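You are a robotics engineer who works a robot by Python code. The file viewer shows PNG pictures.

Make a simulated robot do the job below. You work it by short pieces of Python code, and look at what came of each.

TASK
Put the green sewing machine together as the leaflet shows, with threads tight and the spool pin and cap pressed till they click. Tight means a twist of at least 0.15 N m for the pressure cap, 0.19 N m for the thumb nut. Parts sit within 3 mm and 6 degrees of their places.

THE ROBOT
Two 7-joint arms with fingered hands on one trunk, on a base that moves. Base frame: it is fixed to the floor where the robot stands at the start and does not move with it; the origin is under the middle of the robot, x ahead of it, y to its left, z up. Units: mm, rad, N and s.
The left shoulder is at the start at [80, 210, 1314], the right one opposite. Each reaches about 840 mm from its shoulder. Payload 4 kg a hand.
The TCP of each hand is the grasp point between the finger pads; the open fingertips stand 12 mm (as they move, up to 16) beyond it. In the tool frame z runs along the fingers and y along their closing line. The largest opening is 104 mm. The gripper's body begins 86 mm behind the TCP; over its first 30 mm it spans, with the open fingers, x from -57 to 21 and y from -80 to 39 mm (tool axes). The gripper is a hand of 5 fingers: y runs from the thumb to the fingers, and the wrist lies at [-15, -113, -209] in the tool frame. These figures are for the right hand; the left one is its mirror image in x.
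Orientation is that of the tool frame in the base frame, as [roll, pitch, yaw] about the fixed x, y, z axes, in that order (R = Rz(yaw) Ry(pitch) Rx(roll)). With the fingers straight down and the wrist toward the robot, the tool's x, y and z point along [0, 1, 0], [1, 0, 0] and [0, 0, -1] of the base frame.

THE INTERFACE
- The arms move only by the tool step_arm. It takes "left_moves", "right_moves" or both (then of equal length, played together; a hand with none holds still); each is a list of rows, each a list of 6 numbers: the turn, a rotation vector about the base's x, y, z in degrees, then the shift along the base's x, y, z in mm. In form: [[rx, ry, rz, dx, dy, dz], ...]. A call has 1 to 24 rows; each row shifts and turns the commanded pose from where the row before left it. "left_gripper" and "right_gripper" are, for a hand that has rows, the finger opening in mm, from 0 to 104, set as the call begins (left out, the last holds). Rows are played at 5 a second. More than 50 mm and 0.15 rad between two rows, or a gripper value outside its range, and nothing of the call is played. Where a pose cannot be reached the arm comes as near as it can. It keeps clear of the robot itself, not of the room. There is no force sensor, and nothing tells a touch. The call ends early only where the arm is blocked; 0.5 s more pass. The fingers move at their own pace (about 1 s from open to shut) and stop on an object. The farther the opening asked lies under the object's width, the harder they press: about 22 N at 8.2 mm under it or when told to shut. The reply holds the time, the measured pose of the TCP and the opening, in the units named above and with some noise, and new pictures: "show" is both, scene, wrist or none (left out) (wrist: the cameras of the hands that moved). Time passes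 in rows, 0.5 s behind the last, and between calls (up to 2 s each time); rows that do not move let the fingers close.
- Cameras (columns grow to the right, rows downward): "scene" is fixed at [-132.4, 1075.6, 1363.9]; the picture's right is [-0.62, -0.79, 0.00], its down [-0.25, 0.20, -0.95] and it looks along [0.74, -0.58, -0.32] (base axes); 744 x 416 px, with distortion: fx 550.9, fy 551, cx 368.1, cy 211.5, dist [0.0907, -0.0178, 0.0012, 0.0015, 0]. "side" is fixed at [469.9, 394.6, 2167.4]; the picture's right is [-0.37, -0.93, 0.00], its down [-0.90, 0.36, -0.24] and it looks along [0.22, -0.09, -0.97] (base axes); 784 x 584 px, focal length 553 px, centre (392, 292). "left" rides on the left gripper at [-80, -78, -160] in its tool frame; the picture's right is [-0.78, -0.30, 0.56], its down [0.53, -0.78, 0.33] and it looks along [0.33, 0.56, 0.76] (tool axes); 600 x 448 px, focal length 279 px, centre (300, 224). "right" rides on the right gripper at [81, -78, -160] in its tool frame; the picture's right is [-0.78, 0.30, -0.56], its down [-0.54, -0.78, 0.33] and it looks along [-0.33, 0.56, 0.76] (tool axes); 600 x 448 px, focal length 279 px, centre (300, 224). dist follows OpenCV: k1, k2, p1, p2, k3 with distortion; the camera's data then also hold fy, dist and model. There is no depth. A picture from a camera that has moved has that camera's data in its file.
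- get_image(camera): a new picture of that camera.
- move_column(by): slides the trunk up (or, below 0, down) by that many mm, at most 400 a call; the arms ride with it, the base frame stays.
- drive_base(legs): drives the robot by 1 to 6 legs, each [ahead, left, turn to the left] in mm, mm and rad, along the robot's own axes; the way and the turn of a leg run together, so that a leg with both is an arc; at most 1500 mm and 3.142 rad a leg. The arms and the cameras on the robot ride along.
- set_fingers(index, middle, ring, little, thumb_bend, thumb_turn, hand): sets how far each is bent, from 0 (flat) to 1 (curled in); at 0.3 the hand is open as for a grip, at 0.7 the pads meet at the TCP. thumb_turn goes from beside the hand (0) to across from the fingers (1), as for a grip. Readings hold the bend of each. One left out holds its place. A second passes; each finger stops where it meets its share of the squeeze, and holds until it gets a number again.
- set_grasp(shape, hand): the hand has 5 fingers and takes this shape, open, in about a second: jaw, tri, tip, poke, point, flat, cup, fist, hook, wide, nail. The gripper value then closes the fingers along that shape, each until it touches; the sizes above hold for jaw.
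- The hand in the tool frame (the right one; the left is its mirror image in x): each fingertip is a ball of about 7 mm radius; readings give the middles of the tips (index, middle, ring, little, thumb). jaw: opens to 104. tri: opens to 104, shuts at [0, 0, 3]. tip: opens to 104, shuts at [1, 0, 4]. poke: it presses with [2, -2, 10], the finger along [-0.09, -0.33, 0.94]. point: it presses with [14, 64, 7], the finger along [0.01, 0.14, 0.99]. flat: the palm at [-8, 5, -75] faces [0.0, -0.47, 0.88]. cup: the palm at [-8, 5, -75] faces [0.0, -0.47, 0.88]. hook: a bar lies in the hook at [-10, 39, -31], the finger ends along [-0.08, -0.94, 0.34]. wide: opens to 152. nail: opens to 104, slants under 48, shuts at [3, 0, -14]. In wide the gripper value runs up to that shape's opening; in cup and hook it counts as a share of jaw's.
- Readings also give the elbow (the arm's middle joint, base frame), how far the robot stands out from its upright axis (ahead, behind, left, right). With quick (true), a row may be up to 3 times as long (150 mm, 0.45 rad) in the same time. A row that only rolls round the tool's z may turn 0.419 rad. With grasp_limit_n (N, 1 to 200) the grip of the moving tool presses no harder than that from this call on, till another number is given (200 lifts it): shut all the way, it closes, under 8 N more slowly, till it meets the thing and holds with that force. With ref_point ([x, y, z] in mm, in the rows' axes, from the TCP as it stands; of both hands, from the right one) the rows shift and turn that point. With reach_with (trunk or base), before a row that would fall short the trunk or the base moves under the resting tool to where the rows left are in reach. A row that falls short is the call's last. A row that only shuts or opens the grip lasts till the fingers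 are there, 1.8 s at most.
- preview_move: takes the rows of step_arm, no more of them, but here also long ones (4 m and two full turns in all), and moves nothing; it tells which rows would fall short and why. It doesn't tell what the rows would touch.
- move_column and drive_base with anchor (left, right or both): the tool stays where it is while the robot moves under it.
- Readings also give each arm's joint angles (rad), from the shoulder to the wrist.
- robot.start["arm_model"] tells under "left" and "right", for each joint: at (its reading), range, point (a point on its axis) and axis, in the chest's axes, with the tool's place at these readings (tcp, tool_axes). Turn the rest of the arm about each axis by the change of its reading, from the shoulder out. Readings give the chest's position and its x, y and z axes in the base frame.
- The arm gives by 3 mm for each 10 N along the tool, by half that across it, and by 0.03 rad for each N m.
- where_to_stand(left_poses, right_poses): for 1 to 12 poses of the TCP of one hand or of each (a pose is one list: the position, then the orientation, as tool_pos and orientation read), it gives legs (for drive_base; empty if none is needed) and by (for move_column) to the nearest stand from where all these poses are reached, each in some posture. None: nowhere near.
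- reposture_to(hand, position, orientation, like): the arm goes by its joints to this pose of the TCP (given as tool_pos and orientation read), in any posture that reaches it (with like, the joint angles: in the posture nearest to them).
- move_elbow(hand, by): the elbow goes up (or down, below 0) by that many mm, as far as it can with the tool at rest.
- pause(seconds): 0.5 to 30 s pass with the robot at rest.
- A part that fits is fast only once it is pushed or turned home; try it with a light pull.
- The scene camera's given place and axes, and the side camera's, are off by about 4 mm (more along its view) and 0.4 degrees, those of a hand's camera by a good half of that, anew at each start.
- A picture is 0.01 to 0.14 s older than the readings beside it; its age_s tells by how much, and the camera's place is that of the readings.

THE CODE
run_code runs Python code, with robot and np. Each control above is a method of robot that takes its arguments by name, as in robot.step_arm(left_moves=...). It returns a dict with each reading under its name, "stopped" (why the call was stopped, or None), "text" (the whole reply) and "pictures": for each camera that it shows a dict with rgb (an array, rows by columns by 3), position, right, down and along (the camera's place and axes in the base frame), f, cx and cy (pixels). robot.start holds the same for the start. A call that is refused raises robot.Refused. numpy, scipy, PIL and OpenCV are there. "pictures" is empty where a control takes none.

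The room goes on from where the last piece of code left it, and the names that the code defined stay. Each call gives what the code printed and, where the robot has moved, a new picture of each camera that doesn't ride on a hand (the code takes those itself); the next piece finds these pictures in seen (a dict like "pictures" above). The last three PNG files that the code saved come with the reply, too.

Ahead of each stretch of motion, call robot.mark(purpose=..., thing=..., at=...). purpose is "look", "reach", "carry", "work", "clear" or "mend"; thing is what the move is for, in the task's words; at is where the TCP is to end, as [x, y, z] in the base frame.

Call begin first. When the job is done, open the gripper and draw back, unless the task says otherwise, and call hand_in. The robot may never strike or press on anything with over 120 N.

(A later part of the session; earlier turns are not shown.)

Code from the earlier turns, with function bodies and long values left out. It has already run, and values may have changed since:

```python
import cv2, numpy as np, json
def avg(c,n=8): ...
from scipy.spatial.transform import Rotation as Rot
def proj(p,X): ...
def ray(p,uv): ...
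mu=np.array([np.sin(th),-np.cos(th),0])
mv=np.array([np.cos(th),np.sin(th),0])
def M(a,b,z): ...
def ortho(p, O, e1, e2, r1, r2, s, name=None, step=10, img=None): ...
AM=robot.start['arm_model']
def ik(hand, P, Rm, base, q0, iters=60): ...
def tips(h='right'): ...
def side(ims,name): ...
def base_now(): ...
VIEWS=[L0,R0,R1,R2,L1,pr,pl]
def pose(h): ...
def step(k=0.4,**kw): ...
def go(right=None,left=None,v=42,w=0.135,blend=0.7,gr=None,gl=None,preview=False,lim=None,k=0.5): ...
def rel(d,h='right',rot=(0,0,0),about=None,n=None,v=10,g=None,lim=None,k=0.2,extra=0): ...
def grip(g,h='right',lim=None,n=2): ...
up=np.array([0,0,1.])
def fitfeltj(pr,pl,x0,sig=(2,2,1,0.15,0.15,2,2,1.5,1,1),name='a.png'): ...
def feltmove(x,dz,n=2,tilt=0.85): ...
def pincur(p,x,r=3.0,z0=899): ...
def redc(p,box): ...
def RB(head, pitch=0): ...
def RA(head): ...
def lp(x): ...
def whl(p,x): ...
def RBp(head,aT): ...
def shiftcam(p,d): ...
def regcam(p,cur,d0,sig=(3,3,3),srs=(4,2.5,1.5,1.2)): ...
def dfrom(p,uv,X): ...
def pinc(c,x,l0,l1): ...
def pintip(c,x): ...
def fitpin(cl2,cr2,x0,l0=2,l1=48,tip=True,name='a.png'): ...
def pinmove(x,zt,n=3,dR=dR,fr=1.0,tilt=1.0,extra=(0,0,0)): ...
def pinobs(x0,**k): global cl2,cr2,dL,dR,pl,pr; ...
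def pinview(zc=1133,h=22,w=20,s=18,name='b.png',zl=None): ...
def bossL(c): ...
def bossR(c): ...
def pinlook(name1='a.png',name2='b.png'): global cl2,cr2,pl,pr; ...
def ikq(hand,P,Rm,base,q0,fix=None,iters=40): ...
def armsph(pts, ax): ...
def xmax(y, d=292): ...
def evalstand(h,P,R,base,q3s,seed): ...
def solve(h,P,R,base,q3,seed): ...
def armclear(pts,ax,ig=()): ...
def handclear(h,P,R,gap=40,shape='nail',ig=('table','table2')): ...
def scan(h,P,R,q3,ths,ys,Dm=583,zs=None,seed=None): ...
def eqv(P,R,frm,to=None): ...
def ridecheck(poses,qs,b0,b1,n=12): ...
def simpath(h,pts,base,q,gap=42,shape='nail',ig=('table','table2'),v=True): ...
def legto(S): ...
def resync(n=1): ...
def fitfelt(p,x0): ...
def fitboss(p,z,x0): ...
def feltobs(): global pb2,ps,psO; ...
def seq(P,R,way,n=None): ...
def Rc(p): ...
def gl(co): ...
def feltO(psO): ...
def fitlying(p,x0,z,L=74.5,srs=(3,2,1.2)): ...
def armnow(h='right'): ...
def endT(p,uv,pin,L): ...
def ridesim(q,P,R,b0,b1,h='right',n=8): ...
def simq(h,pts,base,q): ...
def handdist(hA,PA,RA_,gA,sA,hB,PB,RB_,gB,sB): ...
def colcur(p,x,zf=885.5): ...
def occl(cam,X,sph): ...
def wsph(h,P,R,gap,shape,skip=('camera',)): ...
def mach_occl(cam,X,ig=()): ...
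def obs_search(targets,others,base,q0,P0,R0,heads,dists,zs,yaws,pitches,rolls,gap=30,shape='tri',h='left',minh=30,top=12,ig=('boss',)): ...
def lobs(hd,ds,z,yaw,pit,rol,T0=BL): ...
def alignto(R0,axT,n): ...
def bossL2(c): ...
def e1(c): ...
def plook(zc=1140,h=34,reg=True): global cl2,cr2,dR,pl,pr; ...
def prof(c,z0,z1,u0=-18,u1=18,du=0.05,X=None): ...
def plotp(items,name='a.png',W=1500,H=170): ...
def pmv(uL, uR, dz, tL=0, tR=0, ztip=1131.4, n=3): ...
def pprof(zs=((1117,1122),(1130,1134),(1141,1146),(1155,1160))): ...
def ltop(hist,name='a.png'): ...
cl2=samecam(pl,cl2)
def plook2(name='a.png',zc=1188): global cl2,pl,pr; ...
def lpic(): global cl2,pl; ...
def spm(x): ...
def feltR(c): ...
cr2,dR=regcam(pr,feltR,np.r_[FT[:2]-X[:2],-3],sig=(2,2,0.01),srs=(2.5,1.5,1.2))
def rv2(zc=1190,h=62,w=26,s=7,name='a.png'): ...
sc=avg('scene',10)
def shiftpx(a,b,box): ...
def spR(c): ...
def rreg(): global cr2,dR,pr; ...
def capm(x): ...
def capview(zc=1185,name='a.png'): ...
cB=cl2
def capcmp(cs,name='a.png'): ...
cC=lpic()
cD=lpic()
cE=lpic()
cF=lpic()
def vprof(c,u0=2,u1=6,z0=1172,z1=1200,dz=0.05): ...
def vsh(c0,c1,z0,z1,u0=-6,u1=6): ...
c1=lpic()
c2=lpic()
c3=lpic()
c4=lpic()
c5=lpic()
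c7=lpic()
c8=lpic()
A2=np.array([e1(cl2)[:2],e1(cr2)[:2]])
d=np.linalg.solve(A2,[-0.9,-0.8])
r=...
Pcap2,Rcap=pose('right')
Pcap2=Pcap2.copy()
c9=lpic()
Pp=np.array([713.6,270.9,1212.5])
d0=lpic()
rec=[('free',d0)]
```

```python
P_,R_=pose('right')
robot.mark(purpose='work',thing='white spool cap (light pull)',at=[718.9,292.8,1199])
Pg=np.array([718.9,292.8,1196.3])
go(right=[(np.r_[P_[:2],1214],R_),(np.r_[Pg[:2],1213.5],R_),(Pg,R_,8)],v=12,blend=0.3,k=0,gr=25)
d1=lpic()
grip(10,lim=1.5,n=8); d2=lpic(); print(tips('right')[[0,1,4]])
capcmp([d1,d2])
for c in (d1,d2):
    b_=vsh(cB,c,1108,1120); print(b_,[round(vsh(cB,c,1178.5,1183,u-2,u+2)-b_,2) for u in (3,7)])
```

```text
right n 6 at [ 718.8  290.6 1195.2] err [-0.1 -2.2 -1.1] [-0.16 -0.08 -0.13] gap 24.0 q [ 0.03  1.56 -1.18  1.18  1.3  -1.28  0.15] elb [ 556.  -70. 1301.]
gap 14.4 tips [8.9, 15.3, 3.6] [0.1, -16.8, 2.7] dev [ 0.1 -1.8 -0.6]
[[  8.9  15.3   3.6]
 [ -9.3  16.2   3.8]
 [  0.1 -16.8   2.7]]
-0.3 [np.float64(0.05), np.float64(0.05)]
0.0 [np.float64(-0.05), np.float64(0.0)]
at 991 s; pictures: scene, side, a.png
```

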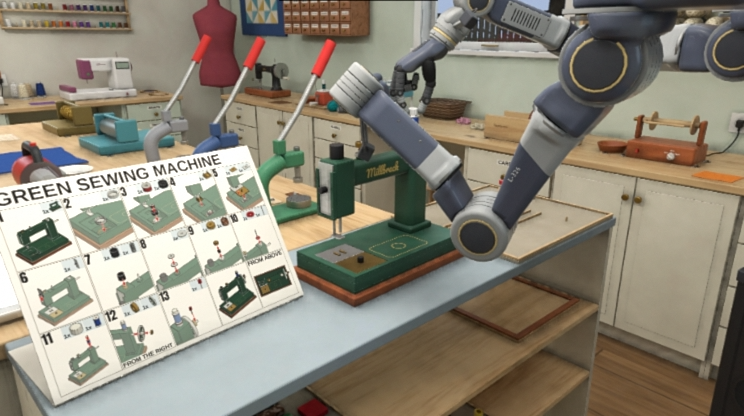

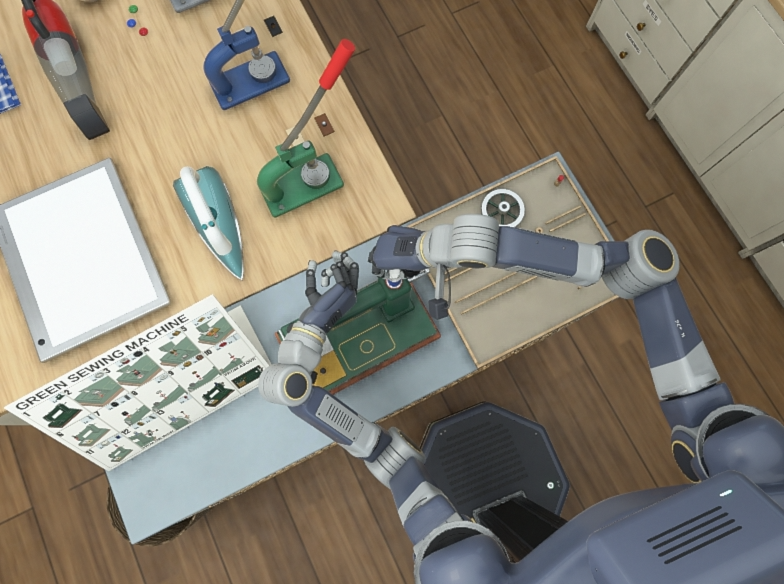

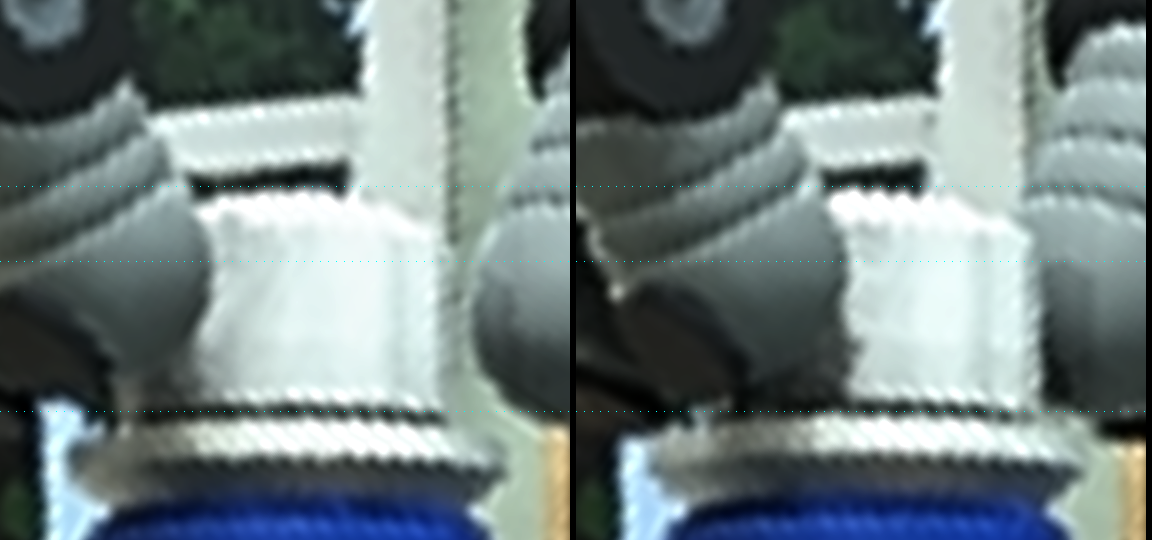

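```python
rel((0,0,3),n=4,k=0); d3=lpic(); capcmp([d2,d3]); print(tips('right')[[0,1,4]])
b_=vsh(cB,d3,1108,1120); print(b_,[round(vsh(cB,d3,1178.5,1183,u-2,u+2)-b_,2) for u in (3,7)])
```

```text
est [ 718.9  292.8 1199.3] dev [-0.1 -1.9 -1. ] [-0.21 -0.1  -0.14] gap 14.3
[[  8.9  15.3   3.6]
 [ -9.3  16.2   3.8]
 [  0.1 -16.8   2.7]]
0.0 [np.float64(0.2), np.float64(0.5)]
at 992 s; pictures: scene, side, a.png
```

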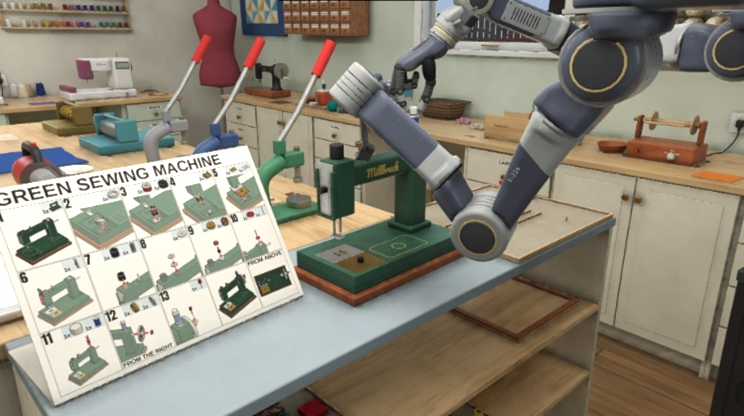

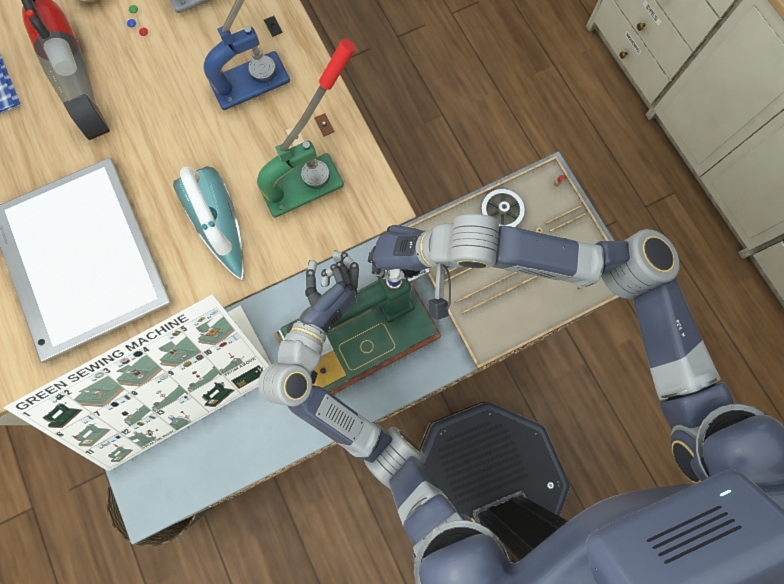

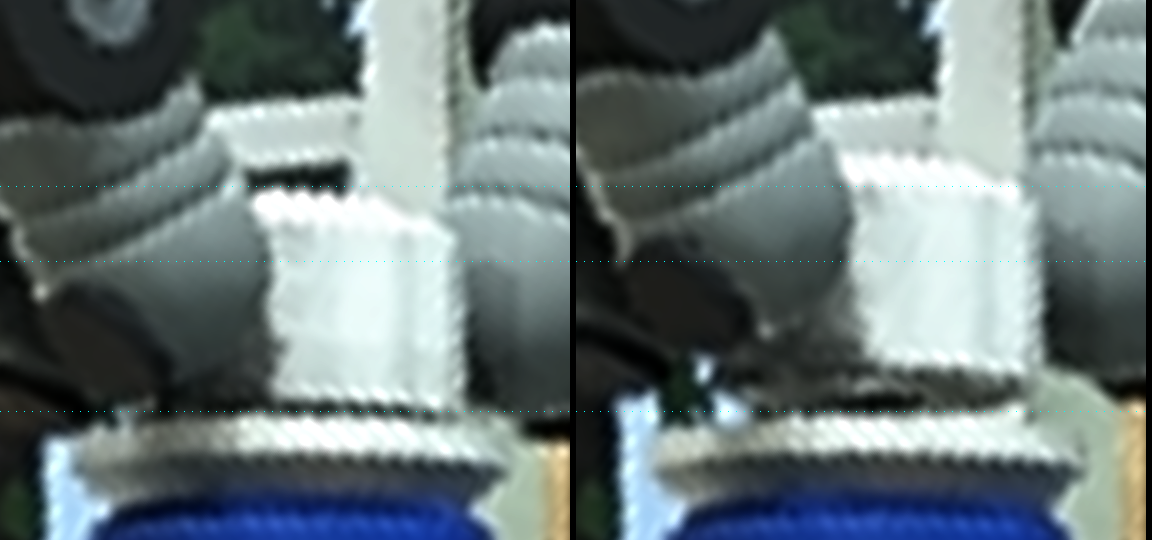

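```python
robot.mark(purpose='mend',thing='white spool cap',at=[719,293,1200])
P_,R_=pose('right')
go(right=[(P_+[0,0,20],R_)],v=7,k=0,gr=10,lim=8)
go(right=[(P_+[0,0,8.5],R_)],v=7,k=0)
lpic(); rreg(); capview()
```

```text
right n 5 at [ 718.5  291.4 1219. ] err [-0.4 -1.4 -0.3] [-0.25 -0.07 -0.01] gap 14.6 q [ 0.02  1.61 -1.18  1.15  1.35 -1.31  0.14] elb [ 554.  -71. 1319.]
right n 4 at [ 717.2  291.3 1208. ] err [-1.7 -1.5  0.2] [-0.25 -0.05 -0.13] gap 14.6 q [ 0.03  1.59 -1.18  1.17  1.33 -1.29  0.15] elb [ 556.  -70. 1311.]
[ 3.71 -1.43 -4.25] (27, 0.28)
at 995 s; pictures: scene, side, a.png
```

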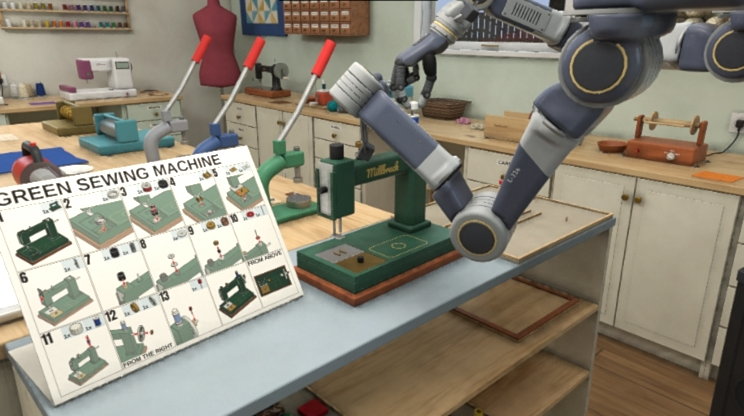

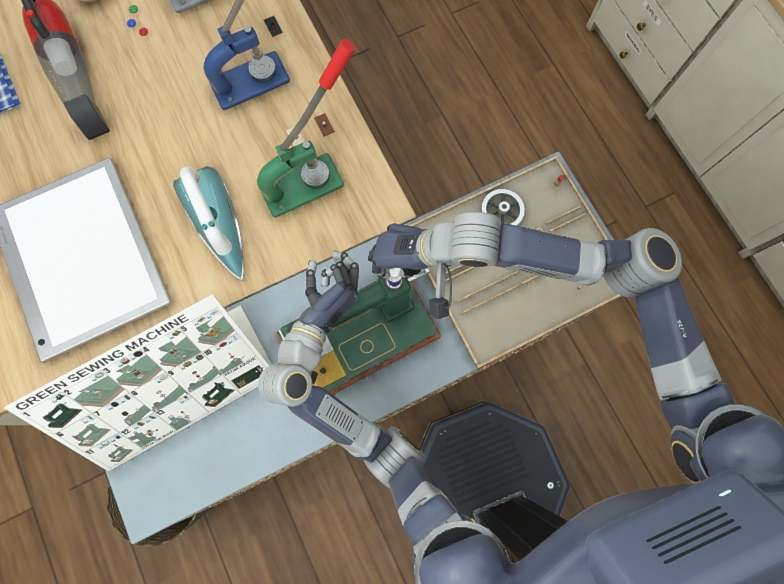

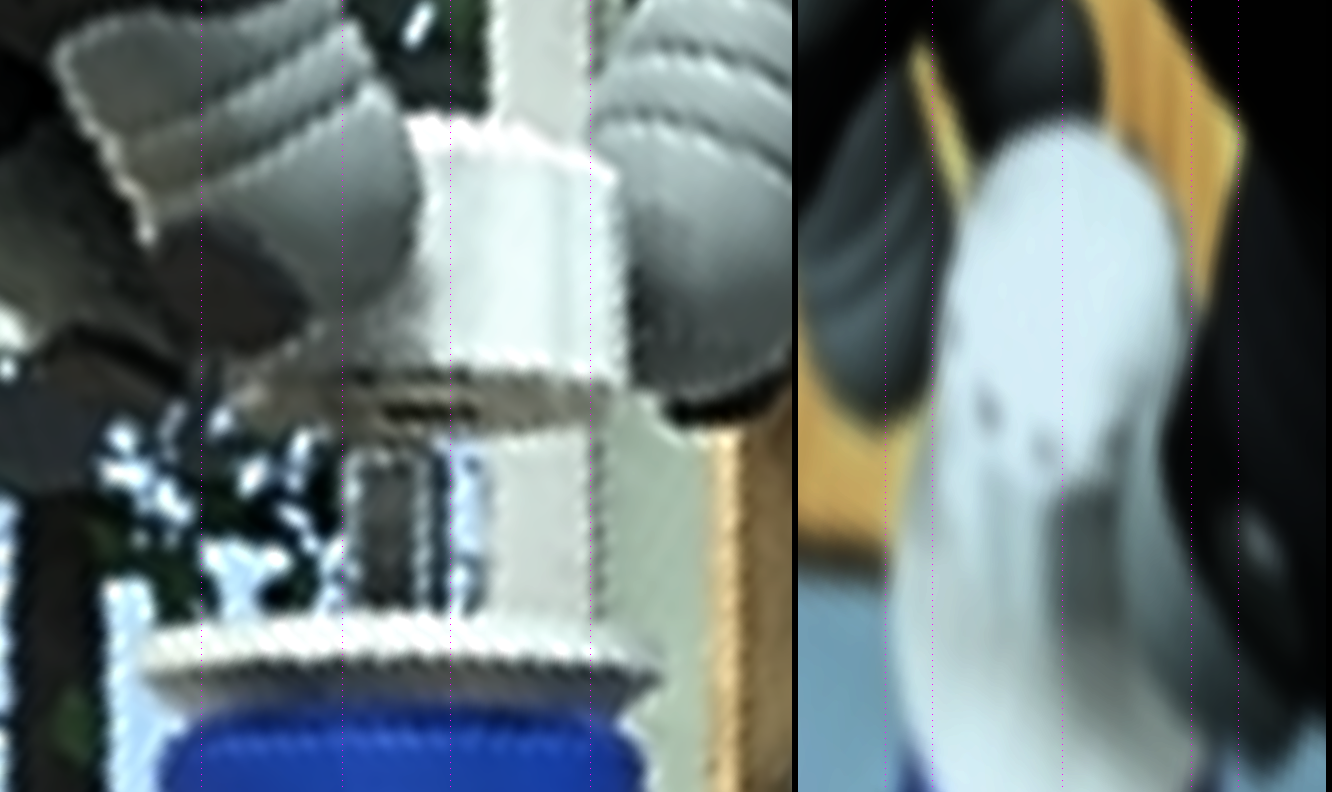

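```python
pics={}
def addp(n,p):
    if isinstance(p,dict) and 'rgb' in p and 'position' in p: pics[n]=p
for n,v in list(globals().items()):
    if n in('pics',): continue
    addp(n,v)
    if isinstance(v,(list,tuple)) and len(v)<2000:
        for i,p in enumerate(v): addp(f'{n}[{i}]',p)
    if isinstance(v,dict) and 'rgb' not in v:
        for k,p in list(v.items())[:50]: addp(f'{n}[{k}]',p)
print(len(pics),len(VIEWS))
# leaflet points from the scene picture
e_=np.array([149,260.]); e_/=np.linalg.norm(e_); Ln_=M(0,0,0)
nL=(-e_[1])*mv+e_[0]*up; p0=M(-200,88,882)
def onleaf(uv):
    d=ray(sc,np.array(uv,float)); return sc['position']+d*((p0-sc['position'])@nL)/(d@nL)
L10=onleaf((258,235)); L11=onleaf((90,360)); print(L10,L11)
for nm,X in (('10',L10),('11',L11)):
    out=[]
    for n,p in pics.items():
        try:
            dd=X-p['position']; z=dd@np.array(p['along'])
            if z<30: continue
            u=proj(p,X[None])[0]; H,W=p['rgb'].shape[:2]
            if 0<u[0]<W and 0<u[1]<H: out.append((round(z/p['f'],2),round(float(abs(dd@nL)/np.linalg.norm(dd)),2),n,u.round().tolist()))
        except Exception as e: pass
    print(nm,sorted(out)[:12])
import os,glob; print(glob.glob('*'))
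```

```text
734 501
[731.07  653.471 999.368] [644.786 961.221 912.967]
10 [(np.float64(0.6), 0.77, 'VIEWS[73]', [87.0, 21.0]), (np.float64(0.88), 0.73, 'VIEWS[370]', [21.0, 167.0]), (np.float64(0.89), 0.73, 'VIEWS[234]', [69.0, 230.0]), (np.float64(0.89), 0.73, 'VIEWS[237]', [69.0, 230.0]), (np.float64(0.89), 0.73, 'VIEWS[240]', [69.0, 230.0]), (np.float64(0.89), 0.73, 'VIEWS[243]', [69.0, 230.0]), (np.float64(0.89), 0.73, 'VIEWS[246]', [70.0, 230.0]), (np.float64(0.89), 0.73, 'VIEWS[249]', [71.0, 228.0]), (np.float64(0.89), 0.73, 'VIEWS[252]', [71.0, 228.0]), (np.float64(0.89), 0.73, 'VIEWS[255]', [71.0, 226.0]), (np.float64(0.89), 0.73, 'VIEWS[258]', [71.0, 226.0]), (np.float64(0.89), 0.73, 'VIEWS[261]', [71.0, 226.0])]
11 [(np.float64(1.44), 0.97, 'C0[S]', [90.0, 360.0]), (np.float64(1.44), 0.97, 'C1[S]', [94.0, 356.0]), (np.float64(1.44), 0.97, 'S2', [90.0, 360.0]), (np.float64(1.44), 0.97, 'cams[1]', [90.0, 360.0]), (np.float64(1.44), 0.97, 'pcS', [90.0, 360.0]), (np.float64(1.44), 0.97, 'pc_', [90.0, 360.0]), (np.float64(1.44), 0.97, 'ps2', [90.0, 360.0]), (np.float64(1.44), 0.97, 'psP', [90.0, 360.0]), (np.float64(1.44), 0.97, 'psc', [90.0, 360.0]), (np.float64(1.44), 0.97, 'sc', [90.0, 360.0]), (np.float64(1.44), 0.97, 'seen[scene]', [90.0, 360.0]), (np.float64(1.49), 0.69, 'plc', [175.0, 376.0])]
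['now.json', 'r.png', 'l2.png', 'a.png', 'c.png', 's.png', 'l.png', 'printed.txt', 'pics', 'b.png']
at 995 s; pictures: none, as the robot has not moved
```

```python
eu=mu; ev=e_[0]*mv+e_[1]*up
sc=avg('scene',30)
a=ortho(sc,L10,eu,ev,(-50,50),(-50,50),7,step=0); b_=ortho(VIEWS[73],L10,eu,ev,(-50,50),(-50,50),7,step=0)
stack=np.mean([ortho(VIEWS[i],L10,eu,ev,(-50,50),(-50,50),7,step=0).astype(float) for i in (234,237,240)],0).astype(np.uint8)
side([a,b_],'a.png'); side([stack,ortho(sc,L11,eu,ev,(-50,50),(-50,50),7,step=0)],'b.png')
```

```text
at 995 s; pictures: a.png, b.png
```

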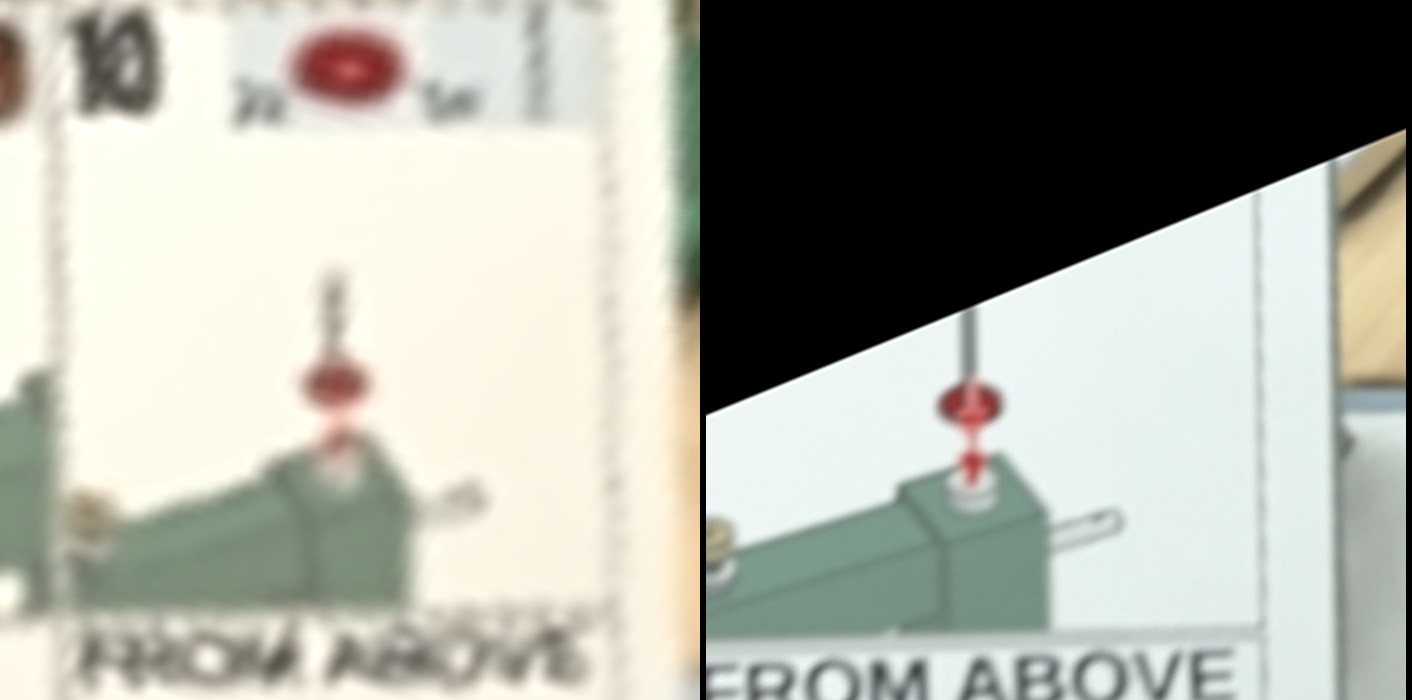

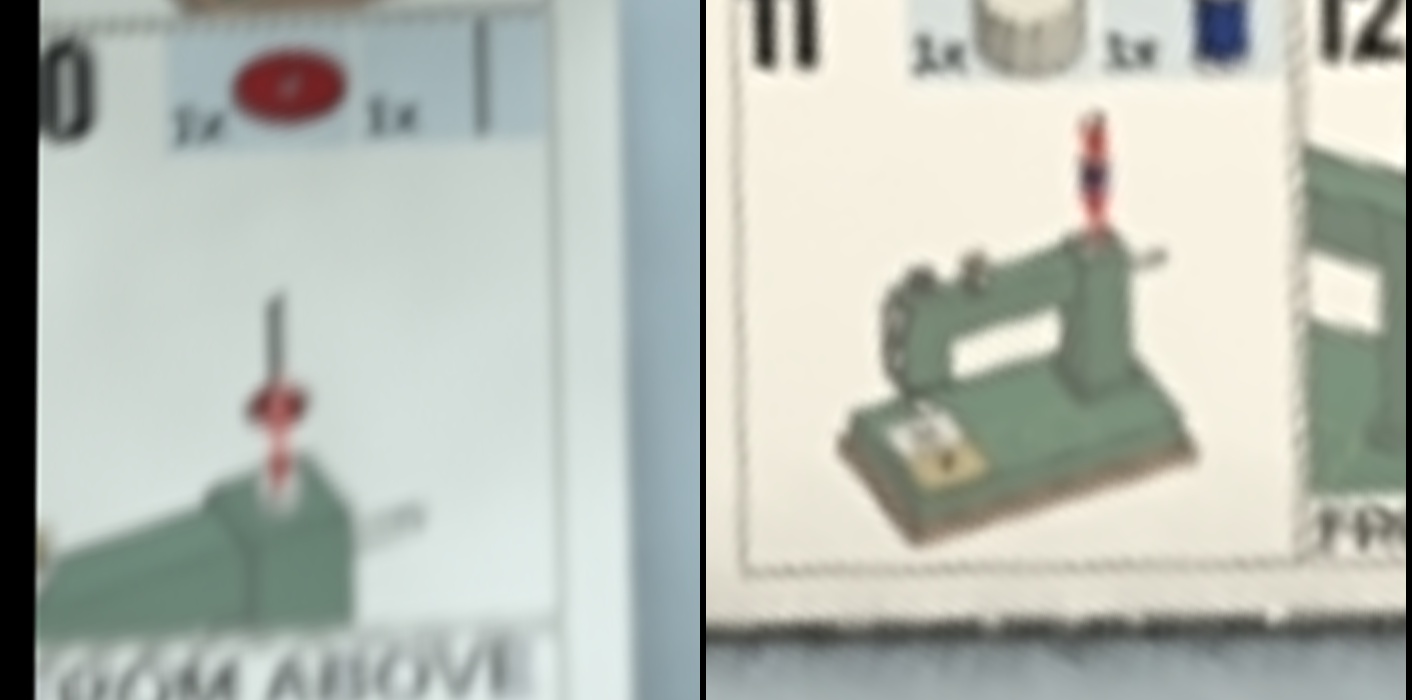

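```python
A2=np.array([e1(cl2)[:2],e1(cr2)[:2]]); d=np.linalg.solve(A2,[-1.5,-0.2])
r=step(k=0,right_moves=[[0,0,0,float(d[0]),float(d[1]),0],[0,0,0,0,0,-0.8],[0,0,0,0,0,-1.5],[0,0,0,0,0,-1.5],[0,0,0,0,0,-2]]); print(step.dev,r['right_finger_gap'])
lpic(); rreg(); capview()
```

```text
[ 0.291 -1.503  0.743] 14.6
[ 4.93 -1.53 -4.3 ] (25, 0.26)
at 996 s; pictures: scene, side, a.png
```

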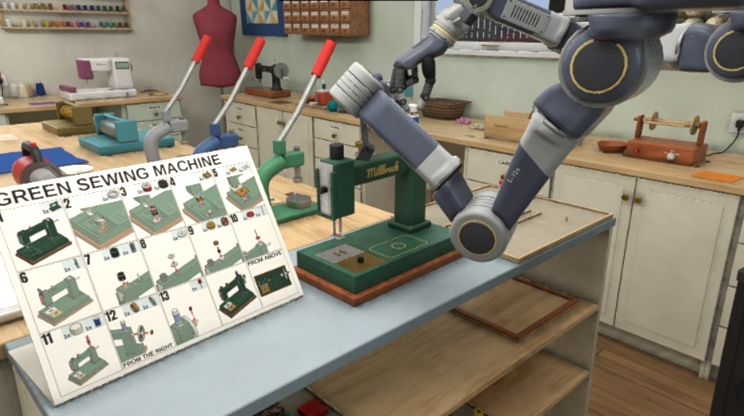

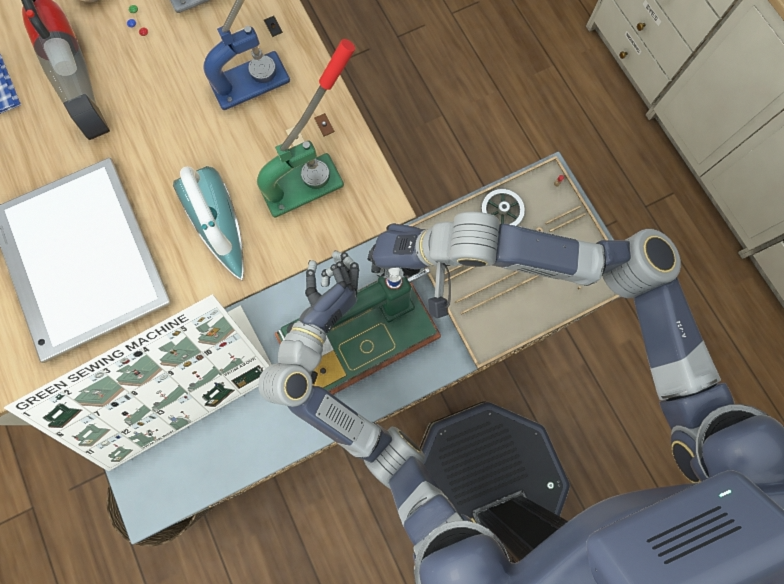

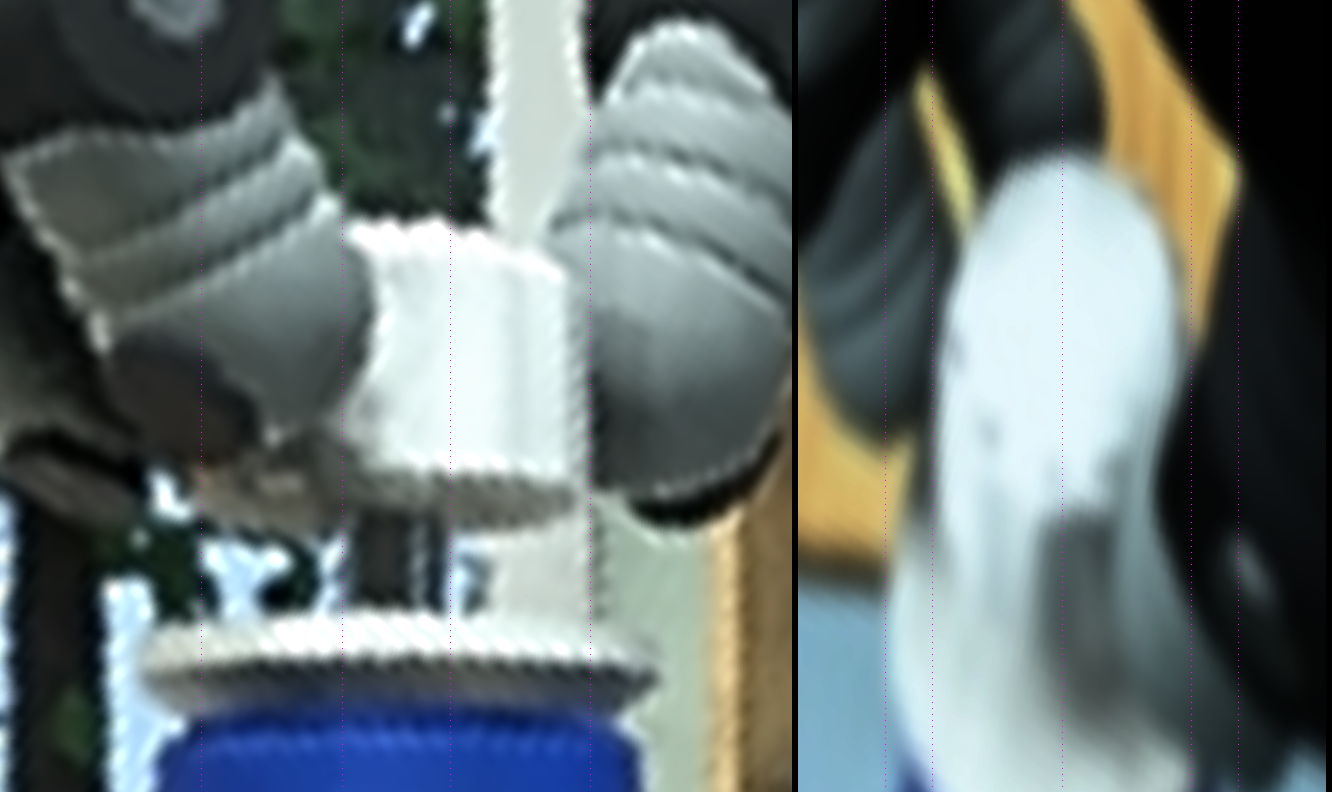

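```python
rel((-0.3,-0.2,-5.5),n=3,k=0)
Pcap2,Rcap=pose('right'); Pcap2=Pcap2.copy()
grip(29,lim=200,n=1)
robot.mark(purpose='work',thing='white spool cap (press)',at=[713.8,271,1190])
Pp=np.array([713.9,271.1,1212.5])
go(right=[(np.r_[Pcap2[:2],1213.5],Rcap),(Pp,Rcap)],v=10,blend=0.4,k=0)
def tl(c):
    b_=vsh(cB,c,1108,1120); return b_,[float(round(vsh(cB,c,1178.5,1183,u-2,u+2)-b_,2)) for u in (-6,0,6)]
d0=lpic(); rec=[('free',d0)]; print(tl(d0))
for dz,n in ((-12,4),(-5,2),(-3,2),(-3,2)):
    r=rel((0,0,dz),n=n,k=0); c=lpic(); rec.append(('dev %.1f'%step.dev[2],c)); t_=tl(c); print(t_,r['stopped'],tips('right')[0])
    if r['stopped'] or t_[1][1]<-0.6 or tips('right')[0][2]<0: break
capcmp([c for l,c in rec[-3:]])
```

```text
est [ 720.   293.1 1196.5] dev [ 1.  -0.6  1.5] [-0.2  -0.07 -0.09] gap 14.5
gap 28.0 tips [8.7, 21.2, 4.2] [-0.8, -22.2, 3.3] dev [ 2.  -0.   0.5]
right n 5 at [ 714.4  269.6 1213.4] err [ 0.5 -1.5  0.9] [-0.2  -0.19 -0.11] gap 28.0 q [ 0.09  1.59 -1.17  1.23  1.35 -1.31  0.15] elb [ 553.  -90. 1311.]
(np.float64(-0.1), [-0.1, -0.1, -0.15])
est [ 713.9  271.1 1200.5] dev [-0.4  0.6  8.6] [ 0.76 -0.62 -0.11] gap 29.1
(np.float64(-0.15), [-0.05, -0.15, -0.25]) None [ 8.7 21.   3.3]
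est [ 713.9  271.1 1195.5] dev [-0.3  1.9 13.8] [ 1.44 -0.95  0.01] gap 27.5
(np.float64(-0.45), [0.0, -0.1, -0.25]) None [ 7.4 19.3  4.7]
est [ 713.9  271.1 1192.5] dev [-0.5  1.4 16.3] [ 1.64 -1.06 -0.03] gap 29.2
(np.float64(-0.95), [0.0, -0.15, -0.25]) None [ 8.5 19.9  3.4]
est [ 713.9  271.1 1189.5] dev [-1.   1.1 19.2] [ 1.98 -1.22 -0.1 ] gap 27.8
(np.float64(-1.3), [0.1, 0.0, -0.15]) None [10.2 19.6  3.8]
at 1004 s; pictures: scene, side, a.png
```

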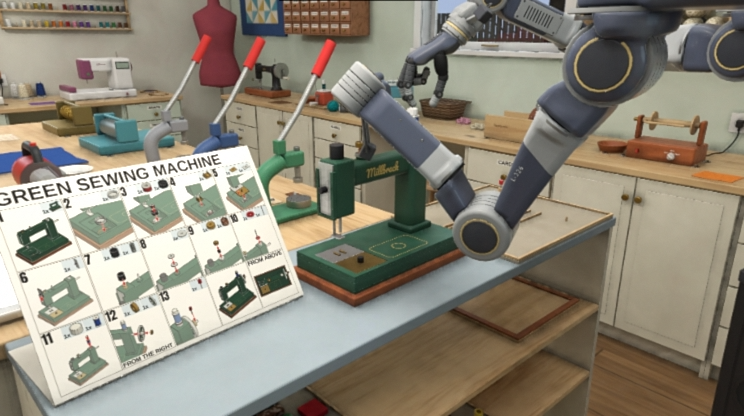

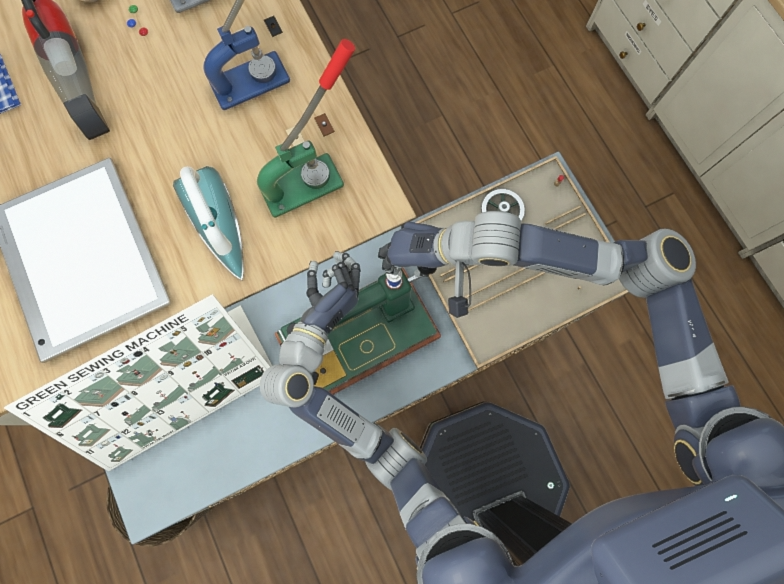

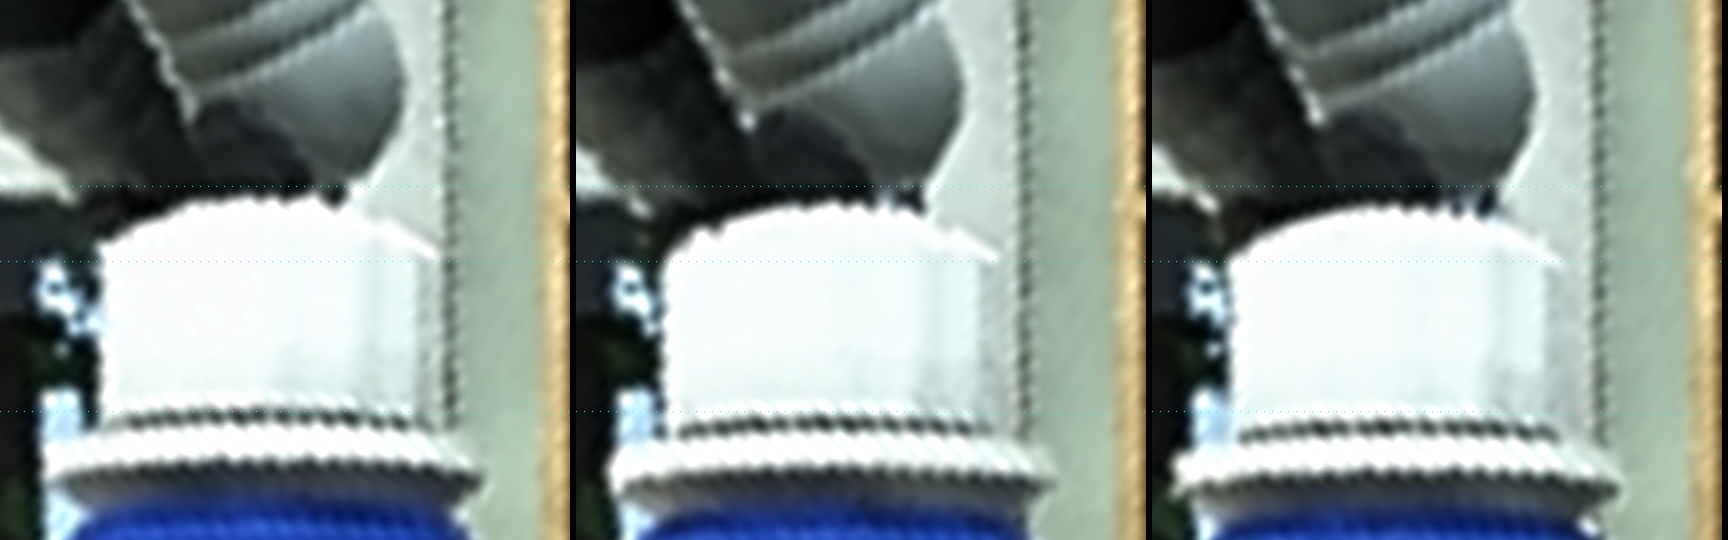

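```python
def hsh(c0,c1,z0,z1):
    u,a=prof(c0,z0,z1,-17,17); out=[]
    for s in np.arange(-3,3.01,0.05):
        _,b_=prof(c1,z0,z1,-17+s,17+s); n=min(len(a),len(b_)); A=np.diff(a[:n].mean(1)); B=np.diff(b_[:n].mean(1)); out.append(((A*B).sum()/np.sqrt((A*A).sum()*(B*B).sum()),s))
    return round(max(out)[1],2)
def tl(c):
    hs=hsh(cB,c,1140,1150); b_=vsh(cB,c,1108,1120); c_=shiftcam(c,-hs*e1(cl2)-b_*up); c_['f32']=c['f32']
    return float(hs),float(b_),[float(vsh(cB,c_,1178.5,1183,u-2,u+2)) for u in (-7,0,7)]
P_,R_=pose('right'); eL=e1(cl2)
go(right=[(np.r_[P_[:2],1211.5],R_),(np.r_[(P_+4*eL)[:2],1211.5],R_),(np.r_[(P_+4*eL)[:2],1206],R_,3)],v=7,blend=0.2,k=0)
d4=lpic(); print(step.dev,tl(d4)); print([tl(c) for l,c in rec[::2]]); capcmp([d0,d4])
```

```text
right n 6 at [ 710.8  270.1 1209.3] err [0.4 0.9 3.3] [ 0.13 -0.24 -0.08] gap 29.7 q [ 0.1   1.57 -1.16  1.26  1.33 -1.31  0.16] elb [ 554.  -96. 1307.]
[0.428 1.081 3.434] (0.25, -0.25, [0.15, 0.1, -0.15])
[(0.1, -0.1, [-0.1, -0.1, -0.15]), (-1.1, -0.45, [-0.1, -0.1, -0.15]), (-2.35, -1.3, [0.05, 0.0, 0.0])]
at 1006 s; pictures: scene, side, a.png
```

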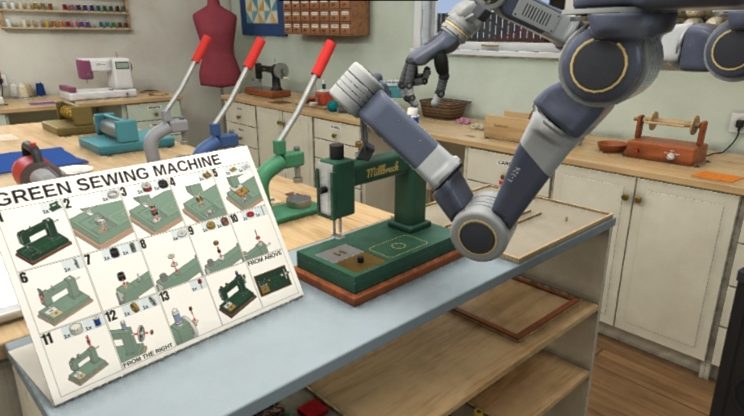

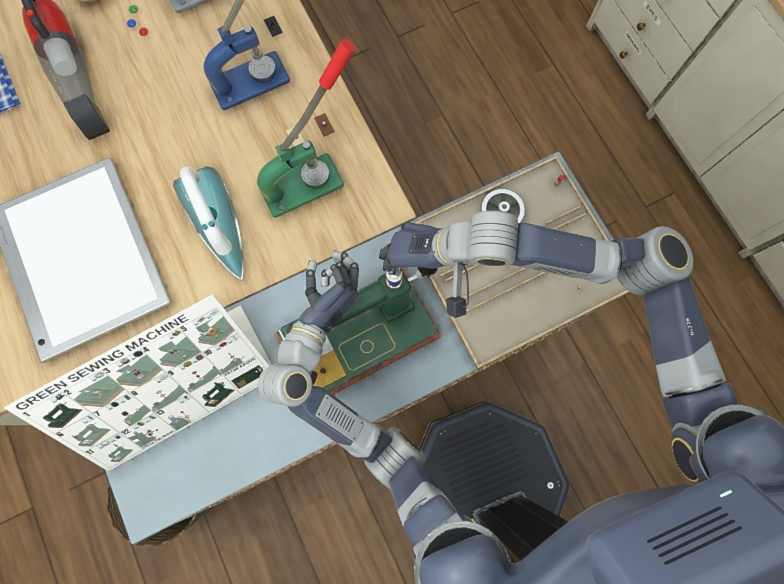

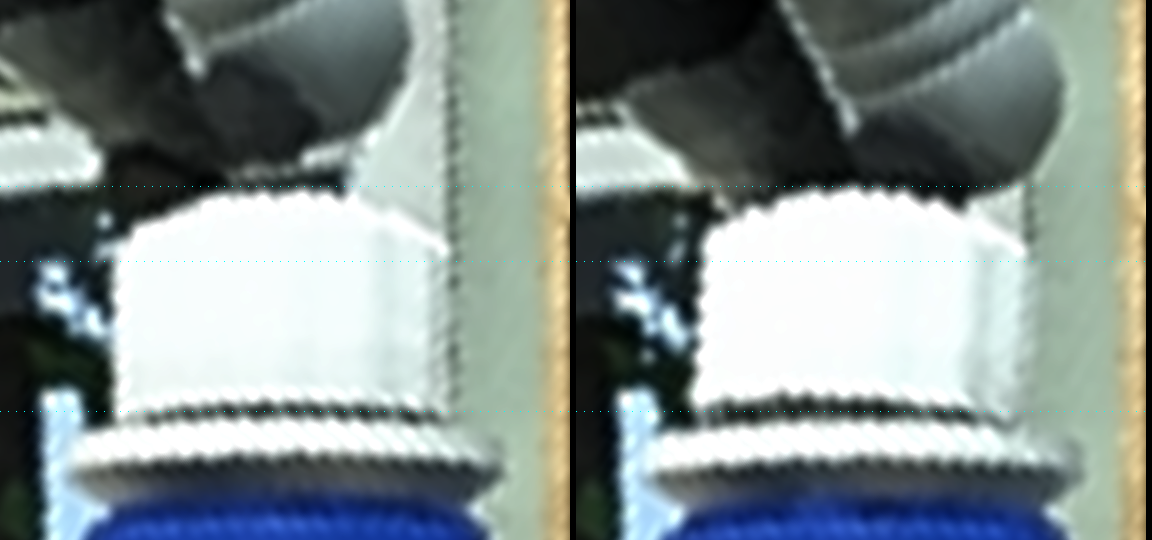

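```python
def hsh2(c0,c1,z0,z1,u0,u1,g=0):
    u,a=prof(c0,z0,z1,u0,u1); out=[]
    for s in np.arange(-3.5,3.51,0.05):
        _,b_=prof(c1,z0+g,z1+g,u0+s,u1+s); n=min(len(a),len(b_)); A=np.diff(a[:n],axis=0).ravel(); B=np.diff(b_[:n],axis=0).ravel(); out.append(((A*B).sum()/np.sqrt((A*A).sum()*(B*B).sum()),s))
    return float(round(max(out)[1],2))
for l,c in [('cD',cD),('cE',cE),('cF',cF),('c1',c1),('c2',c2),('c3',c3),('c4',c4),('c7',c7),('c8',c8),('c9',c9),('d2',d2),('d3',d3),('d4',d4)]+rec:
    g=vsh(cB,c,1108,1120)
    bo=hsh2(cB,c,1116,1121,-15,15,g); print(l,'boss',bo,'felt %.2f'%(hsh2(cB,c,1124.5,1126,-18,-12,g)-bo),'spool low %.2f'%(hsh2(cB,c,1135,1142,-16,16,g)-bo),'spool top %.2f'%(hsh2(cB,c,1166,1172,11,16,g)-bo),'cap %.2f'%(hsh2(cB,c,1183,1187,-13.5,-9,g)-bo))
```

```text
cD boss -1.05 felt 0.05 spool low 0.00 spool top 0.00 cap -0.20
cE boss 0.35 felt 0.20 spool low 0.05 spool top 0.00 cap -2.45
cF boss 0.35 felt 0.15 spool low 0.00 spool top -0.05 cap -2.05
c1 boss 0.2 felt 0.05 spool low 0.00 spool top -0.05 cap -2.45
c2 boss 0.6 felt 0.05 spool low 0.00 spool top 0.00 cap -1.90
c3 boss 0.3 felt 0.00 spool low 0.00 spool top 0.00 cap -1.40
c4 boss 0.2 felt 0.10 spool low 0.00 spool top 0.00 cap -3.70
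c7 boss 0.45 felt 0.10 spool low 0.05 spool top 0.00 cap -2.50
c8 boss 0.45 felt 0.15 spool low 0.05 spool top 0.00 cap -1.65
c9 boss 0.2 felt 0.10 spool low 0.05 spool top 0.00 cap -0.10
d2 boss 0.35 felt 0.20 spool low 0.05 spool top 0.00 cap 3.15
d3 boss 0.45 felt 0.10 spool low 0.05 spool top 0.00 cap -0.35
d4 boss 0.25 felt 0.10 spool low 0.00 spool top 0.00 cap 0.00
free boss 0.05 felt 0.05 spool low 0.00 spool top 0.00 cap -0.25
dev 8.6 boss -0.65 felt 0.15 spool low 0.00 spool top 0.00 cap -2.85
dev 13.8 boss -1.1 felt 0.00 spool low 0.05 spool top 0.00 cap -0.35
dev 16.3 boss -1.8 felt 0.10 spool low 0.00 spool top -0.10 cap -0.25
dev 19.2 boss -2.3 felt 0.00 spool low 0.00 spool top -0.05 cap -0.30
at 1006 s; pictures: none, as the robot has not moved
```

```python
print(np.array(AM['right']['range']).round(2)); print(RB(5).round(2),RA(5).round(2))
b=base_now(); qB=np.array([0.26,1.06,-1.47,1.75,-0.25,-0.7,-0.24]); rg=np.array(AM['right']['range'])
for head in (-30,0,30,60,90):
  for sg in (1,-1):
    q=qB.copy(); we=0; mg=9; ac=1e9
    R0=RB(5)
    for t in np.linspace(0,1,25):
        R=RB(5+(head-5)*t)@Rot.from_euler('z',sg*180*t,degrees=True).as_matrix(); P=np.array([700,280,1280.])+np.array([25,15,-110])*max(0,(t-0.8)/0.2)
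        q,e,el=ik('right',P,R,b,q); we=max(we,e); mg=min(mg,np.minimum(q-rg[:,0],rg[:,1]-q).min())
    _,_,pt,ax=ikq('right',P,R,b,q,None,1)
    print(head,sg,round(we,4),round(mg,2),q.round(2),el.round(),armclear(pt,ax))
```

```text
[[-1.87  1.87]
 [-1.15  2.16]
 [-2.57  2.57]
 [ 0.03  2.57]
 [-2.86  2.86]
 [-2.01  2.01]
 [-3.    3.  ]]
[[ 0.   -0.09  1.  ]
 [ 0.    1.    0.09]
 [-1.    0.    0.  ]] [[ 0.    0.09  1.  ]
 [ 0.   -1.    0.09]
 [ 1.    0.    0.  ]]
-30 1 0.2687 0.0 [-1.06  1.13  0.2   0.45 -1.73 -2.01  3.  ] [ 380.  189. 1168.] (79.4, 'j7', 'arm')
-30 -1 0.1856 0.0 [-1.    1.34 -2.57  0.03  1.16 -2.01 -2.84] [ 425.  200. 1261.] (52.5, 'j7', 'arm')
0 1 0.0334 0.0 [-1.06  0.88  0.03  0.81 -1.59 -1.68  3.  ] [ 369.  144. 1107.] (83.4, 'j7', 'arm')
0 -1 0.0001 0.08 [-0.81  1.56 -2.46  0.74  0.97 -1.91 -2.54] [ 472.  166. 1327.] (77.9, 'j7', 'arm')
30 1 0.0002 0.18 [-0.66  0.53 -0.45  1.39 -1.24 -1.26  2.82] [ 370.   34. 1046.] (96.3, 'j7', 'pillar')
30 -1 0.0001 0.0 [-0.54  1.76 -2.51  1.39  0.63 -1.68 -2.29] [ 512.   98. 1386.] (96.3, 'j7', 'pillar')
60 1 0.0002 0.22 [-1.63  0.84  1.52  1.66  0.48 -0.39  0.27] [ 225.  177. 1112.] (87.5, 'j7', 'pillar')
60 -1 0.0001 0.0 [-0.17  1.8  -2.5   1.66 -0.05 -1.34 -2.18] [ 543.   -6. 1398.] (87.5, 'j7', 'pillar')
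90 1 0.0002 0.65 [ 0.28  0.57 -0.92  1.51  1.18 -0.37  0.89] [ 398. -101. 1055.] (77.0, 'j7', 'shaft')
90 -1 0.0002 0.01 [ 0.49  1.1  -1.67  1.51 -1.11 -0.19 -2.49] [ 485. -186. 1180.] (77.0, 'j7', 'shaft')
at 1006 s; pictures: none, as the robot has not moved
```

```python
robot.mark(purpose='mend',thing='spool (to reseat the spool pin)',at=[718.9,293.2,1176])
P_,R_=pose('right'); Ps=np.array([718.9,293.4,1176.3])
go(right=[(np.r_[P_[:2],1214.5],R_),(np.r_[Ps[:2],1214],R_),(Ps,R_,12)],v=12,blend=0.3,k=0,gr=40,lim=200)
lpic(); rreg(); rv2(zc=1165,h=42,w=40,s=10); print(tips('right')[[0,1,4]])
```

```text
right n 7 at [ 718.7  293.4 1176.3] err [-0.2 -0.   0. ] [-0.21 -0.1  -0.07] gap 38.8 q [ 0.04  1.52 -1.21  1.19  1.28 -1.25  0.16] elb [ 557.  -70. 1291.]
[ 4.01 -0.88 -3.95] (25, 0.29)
[[  7.9  27.5   4.2]
 [ -9.4  27.1   3.8]
 [  0.3 -28.3   2.5]]
at 1007 s; pictures: scene, side, a.png
```

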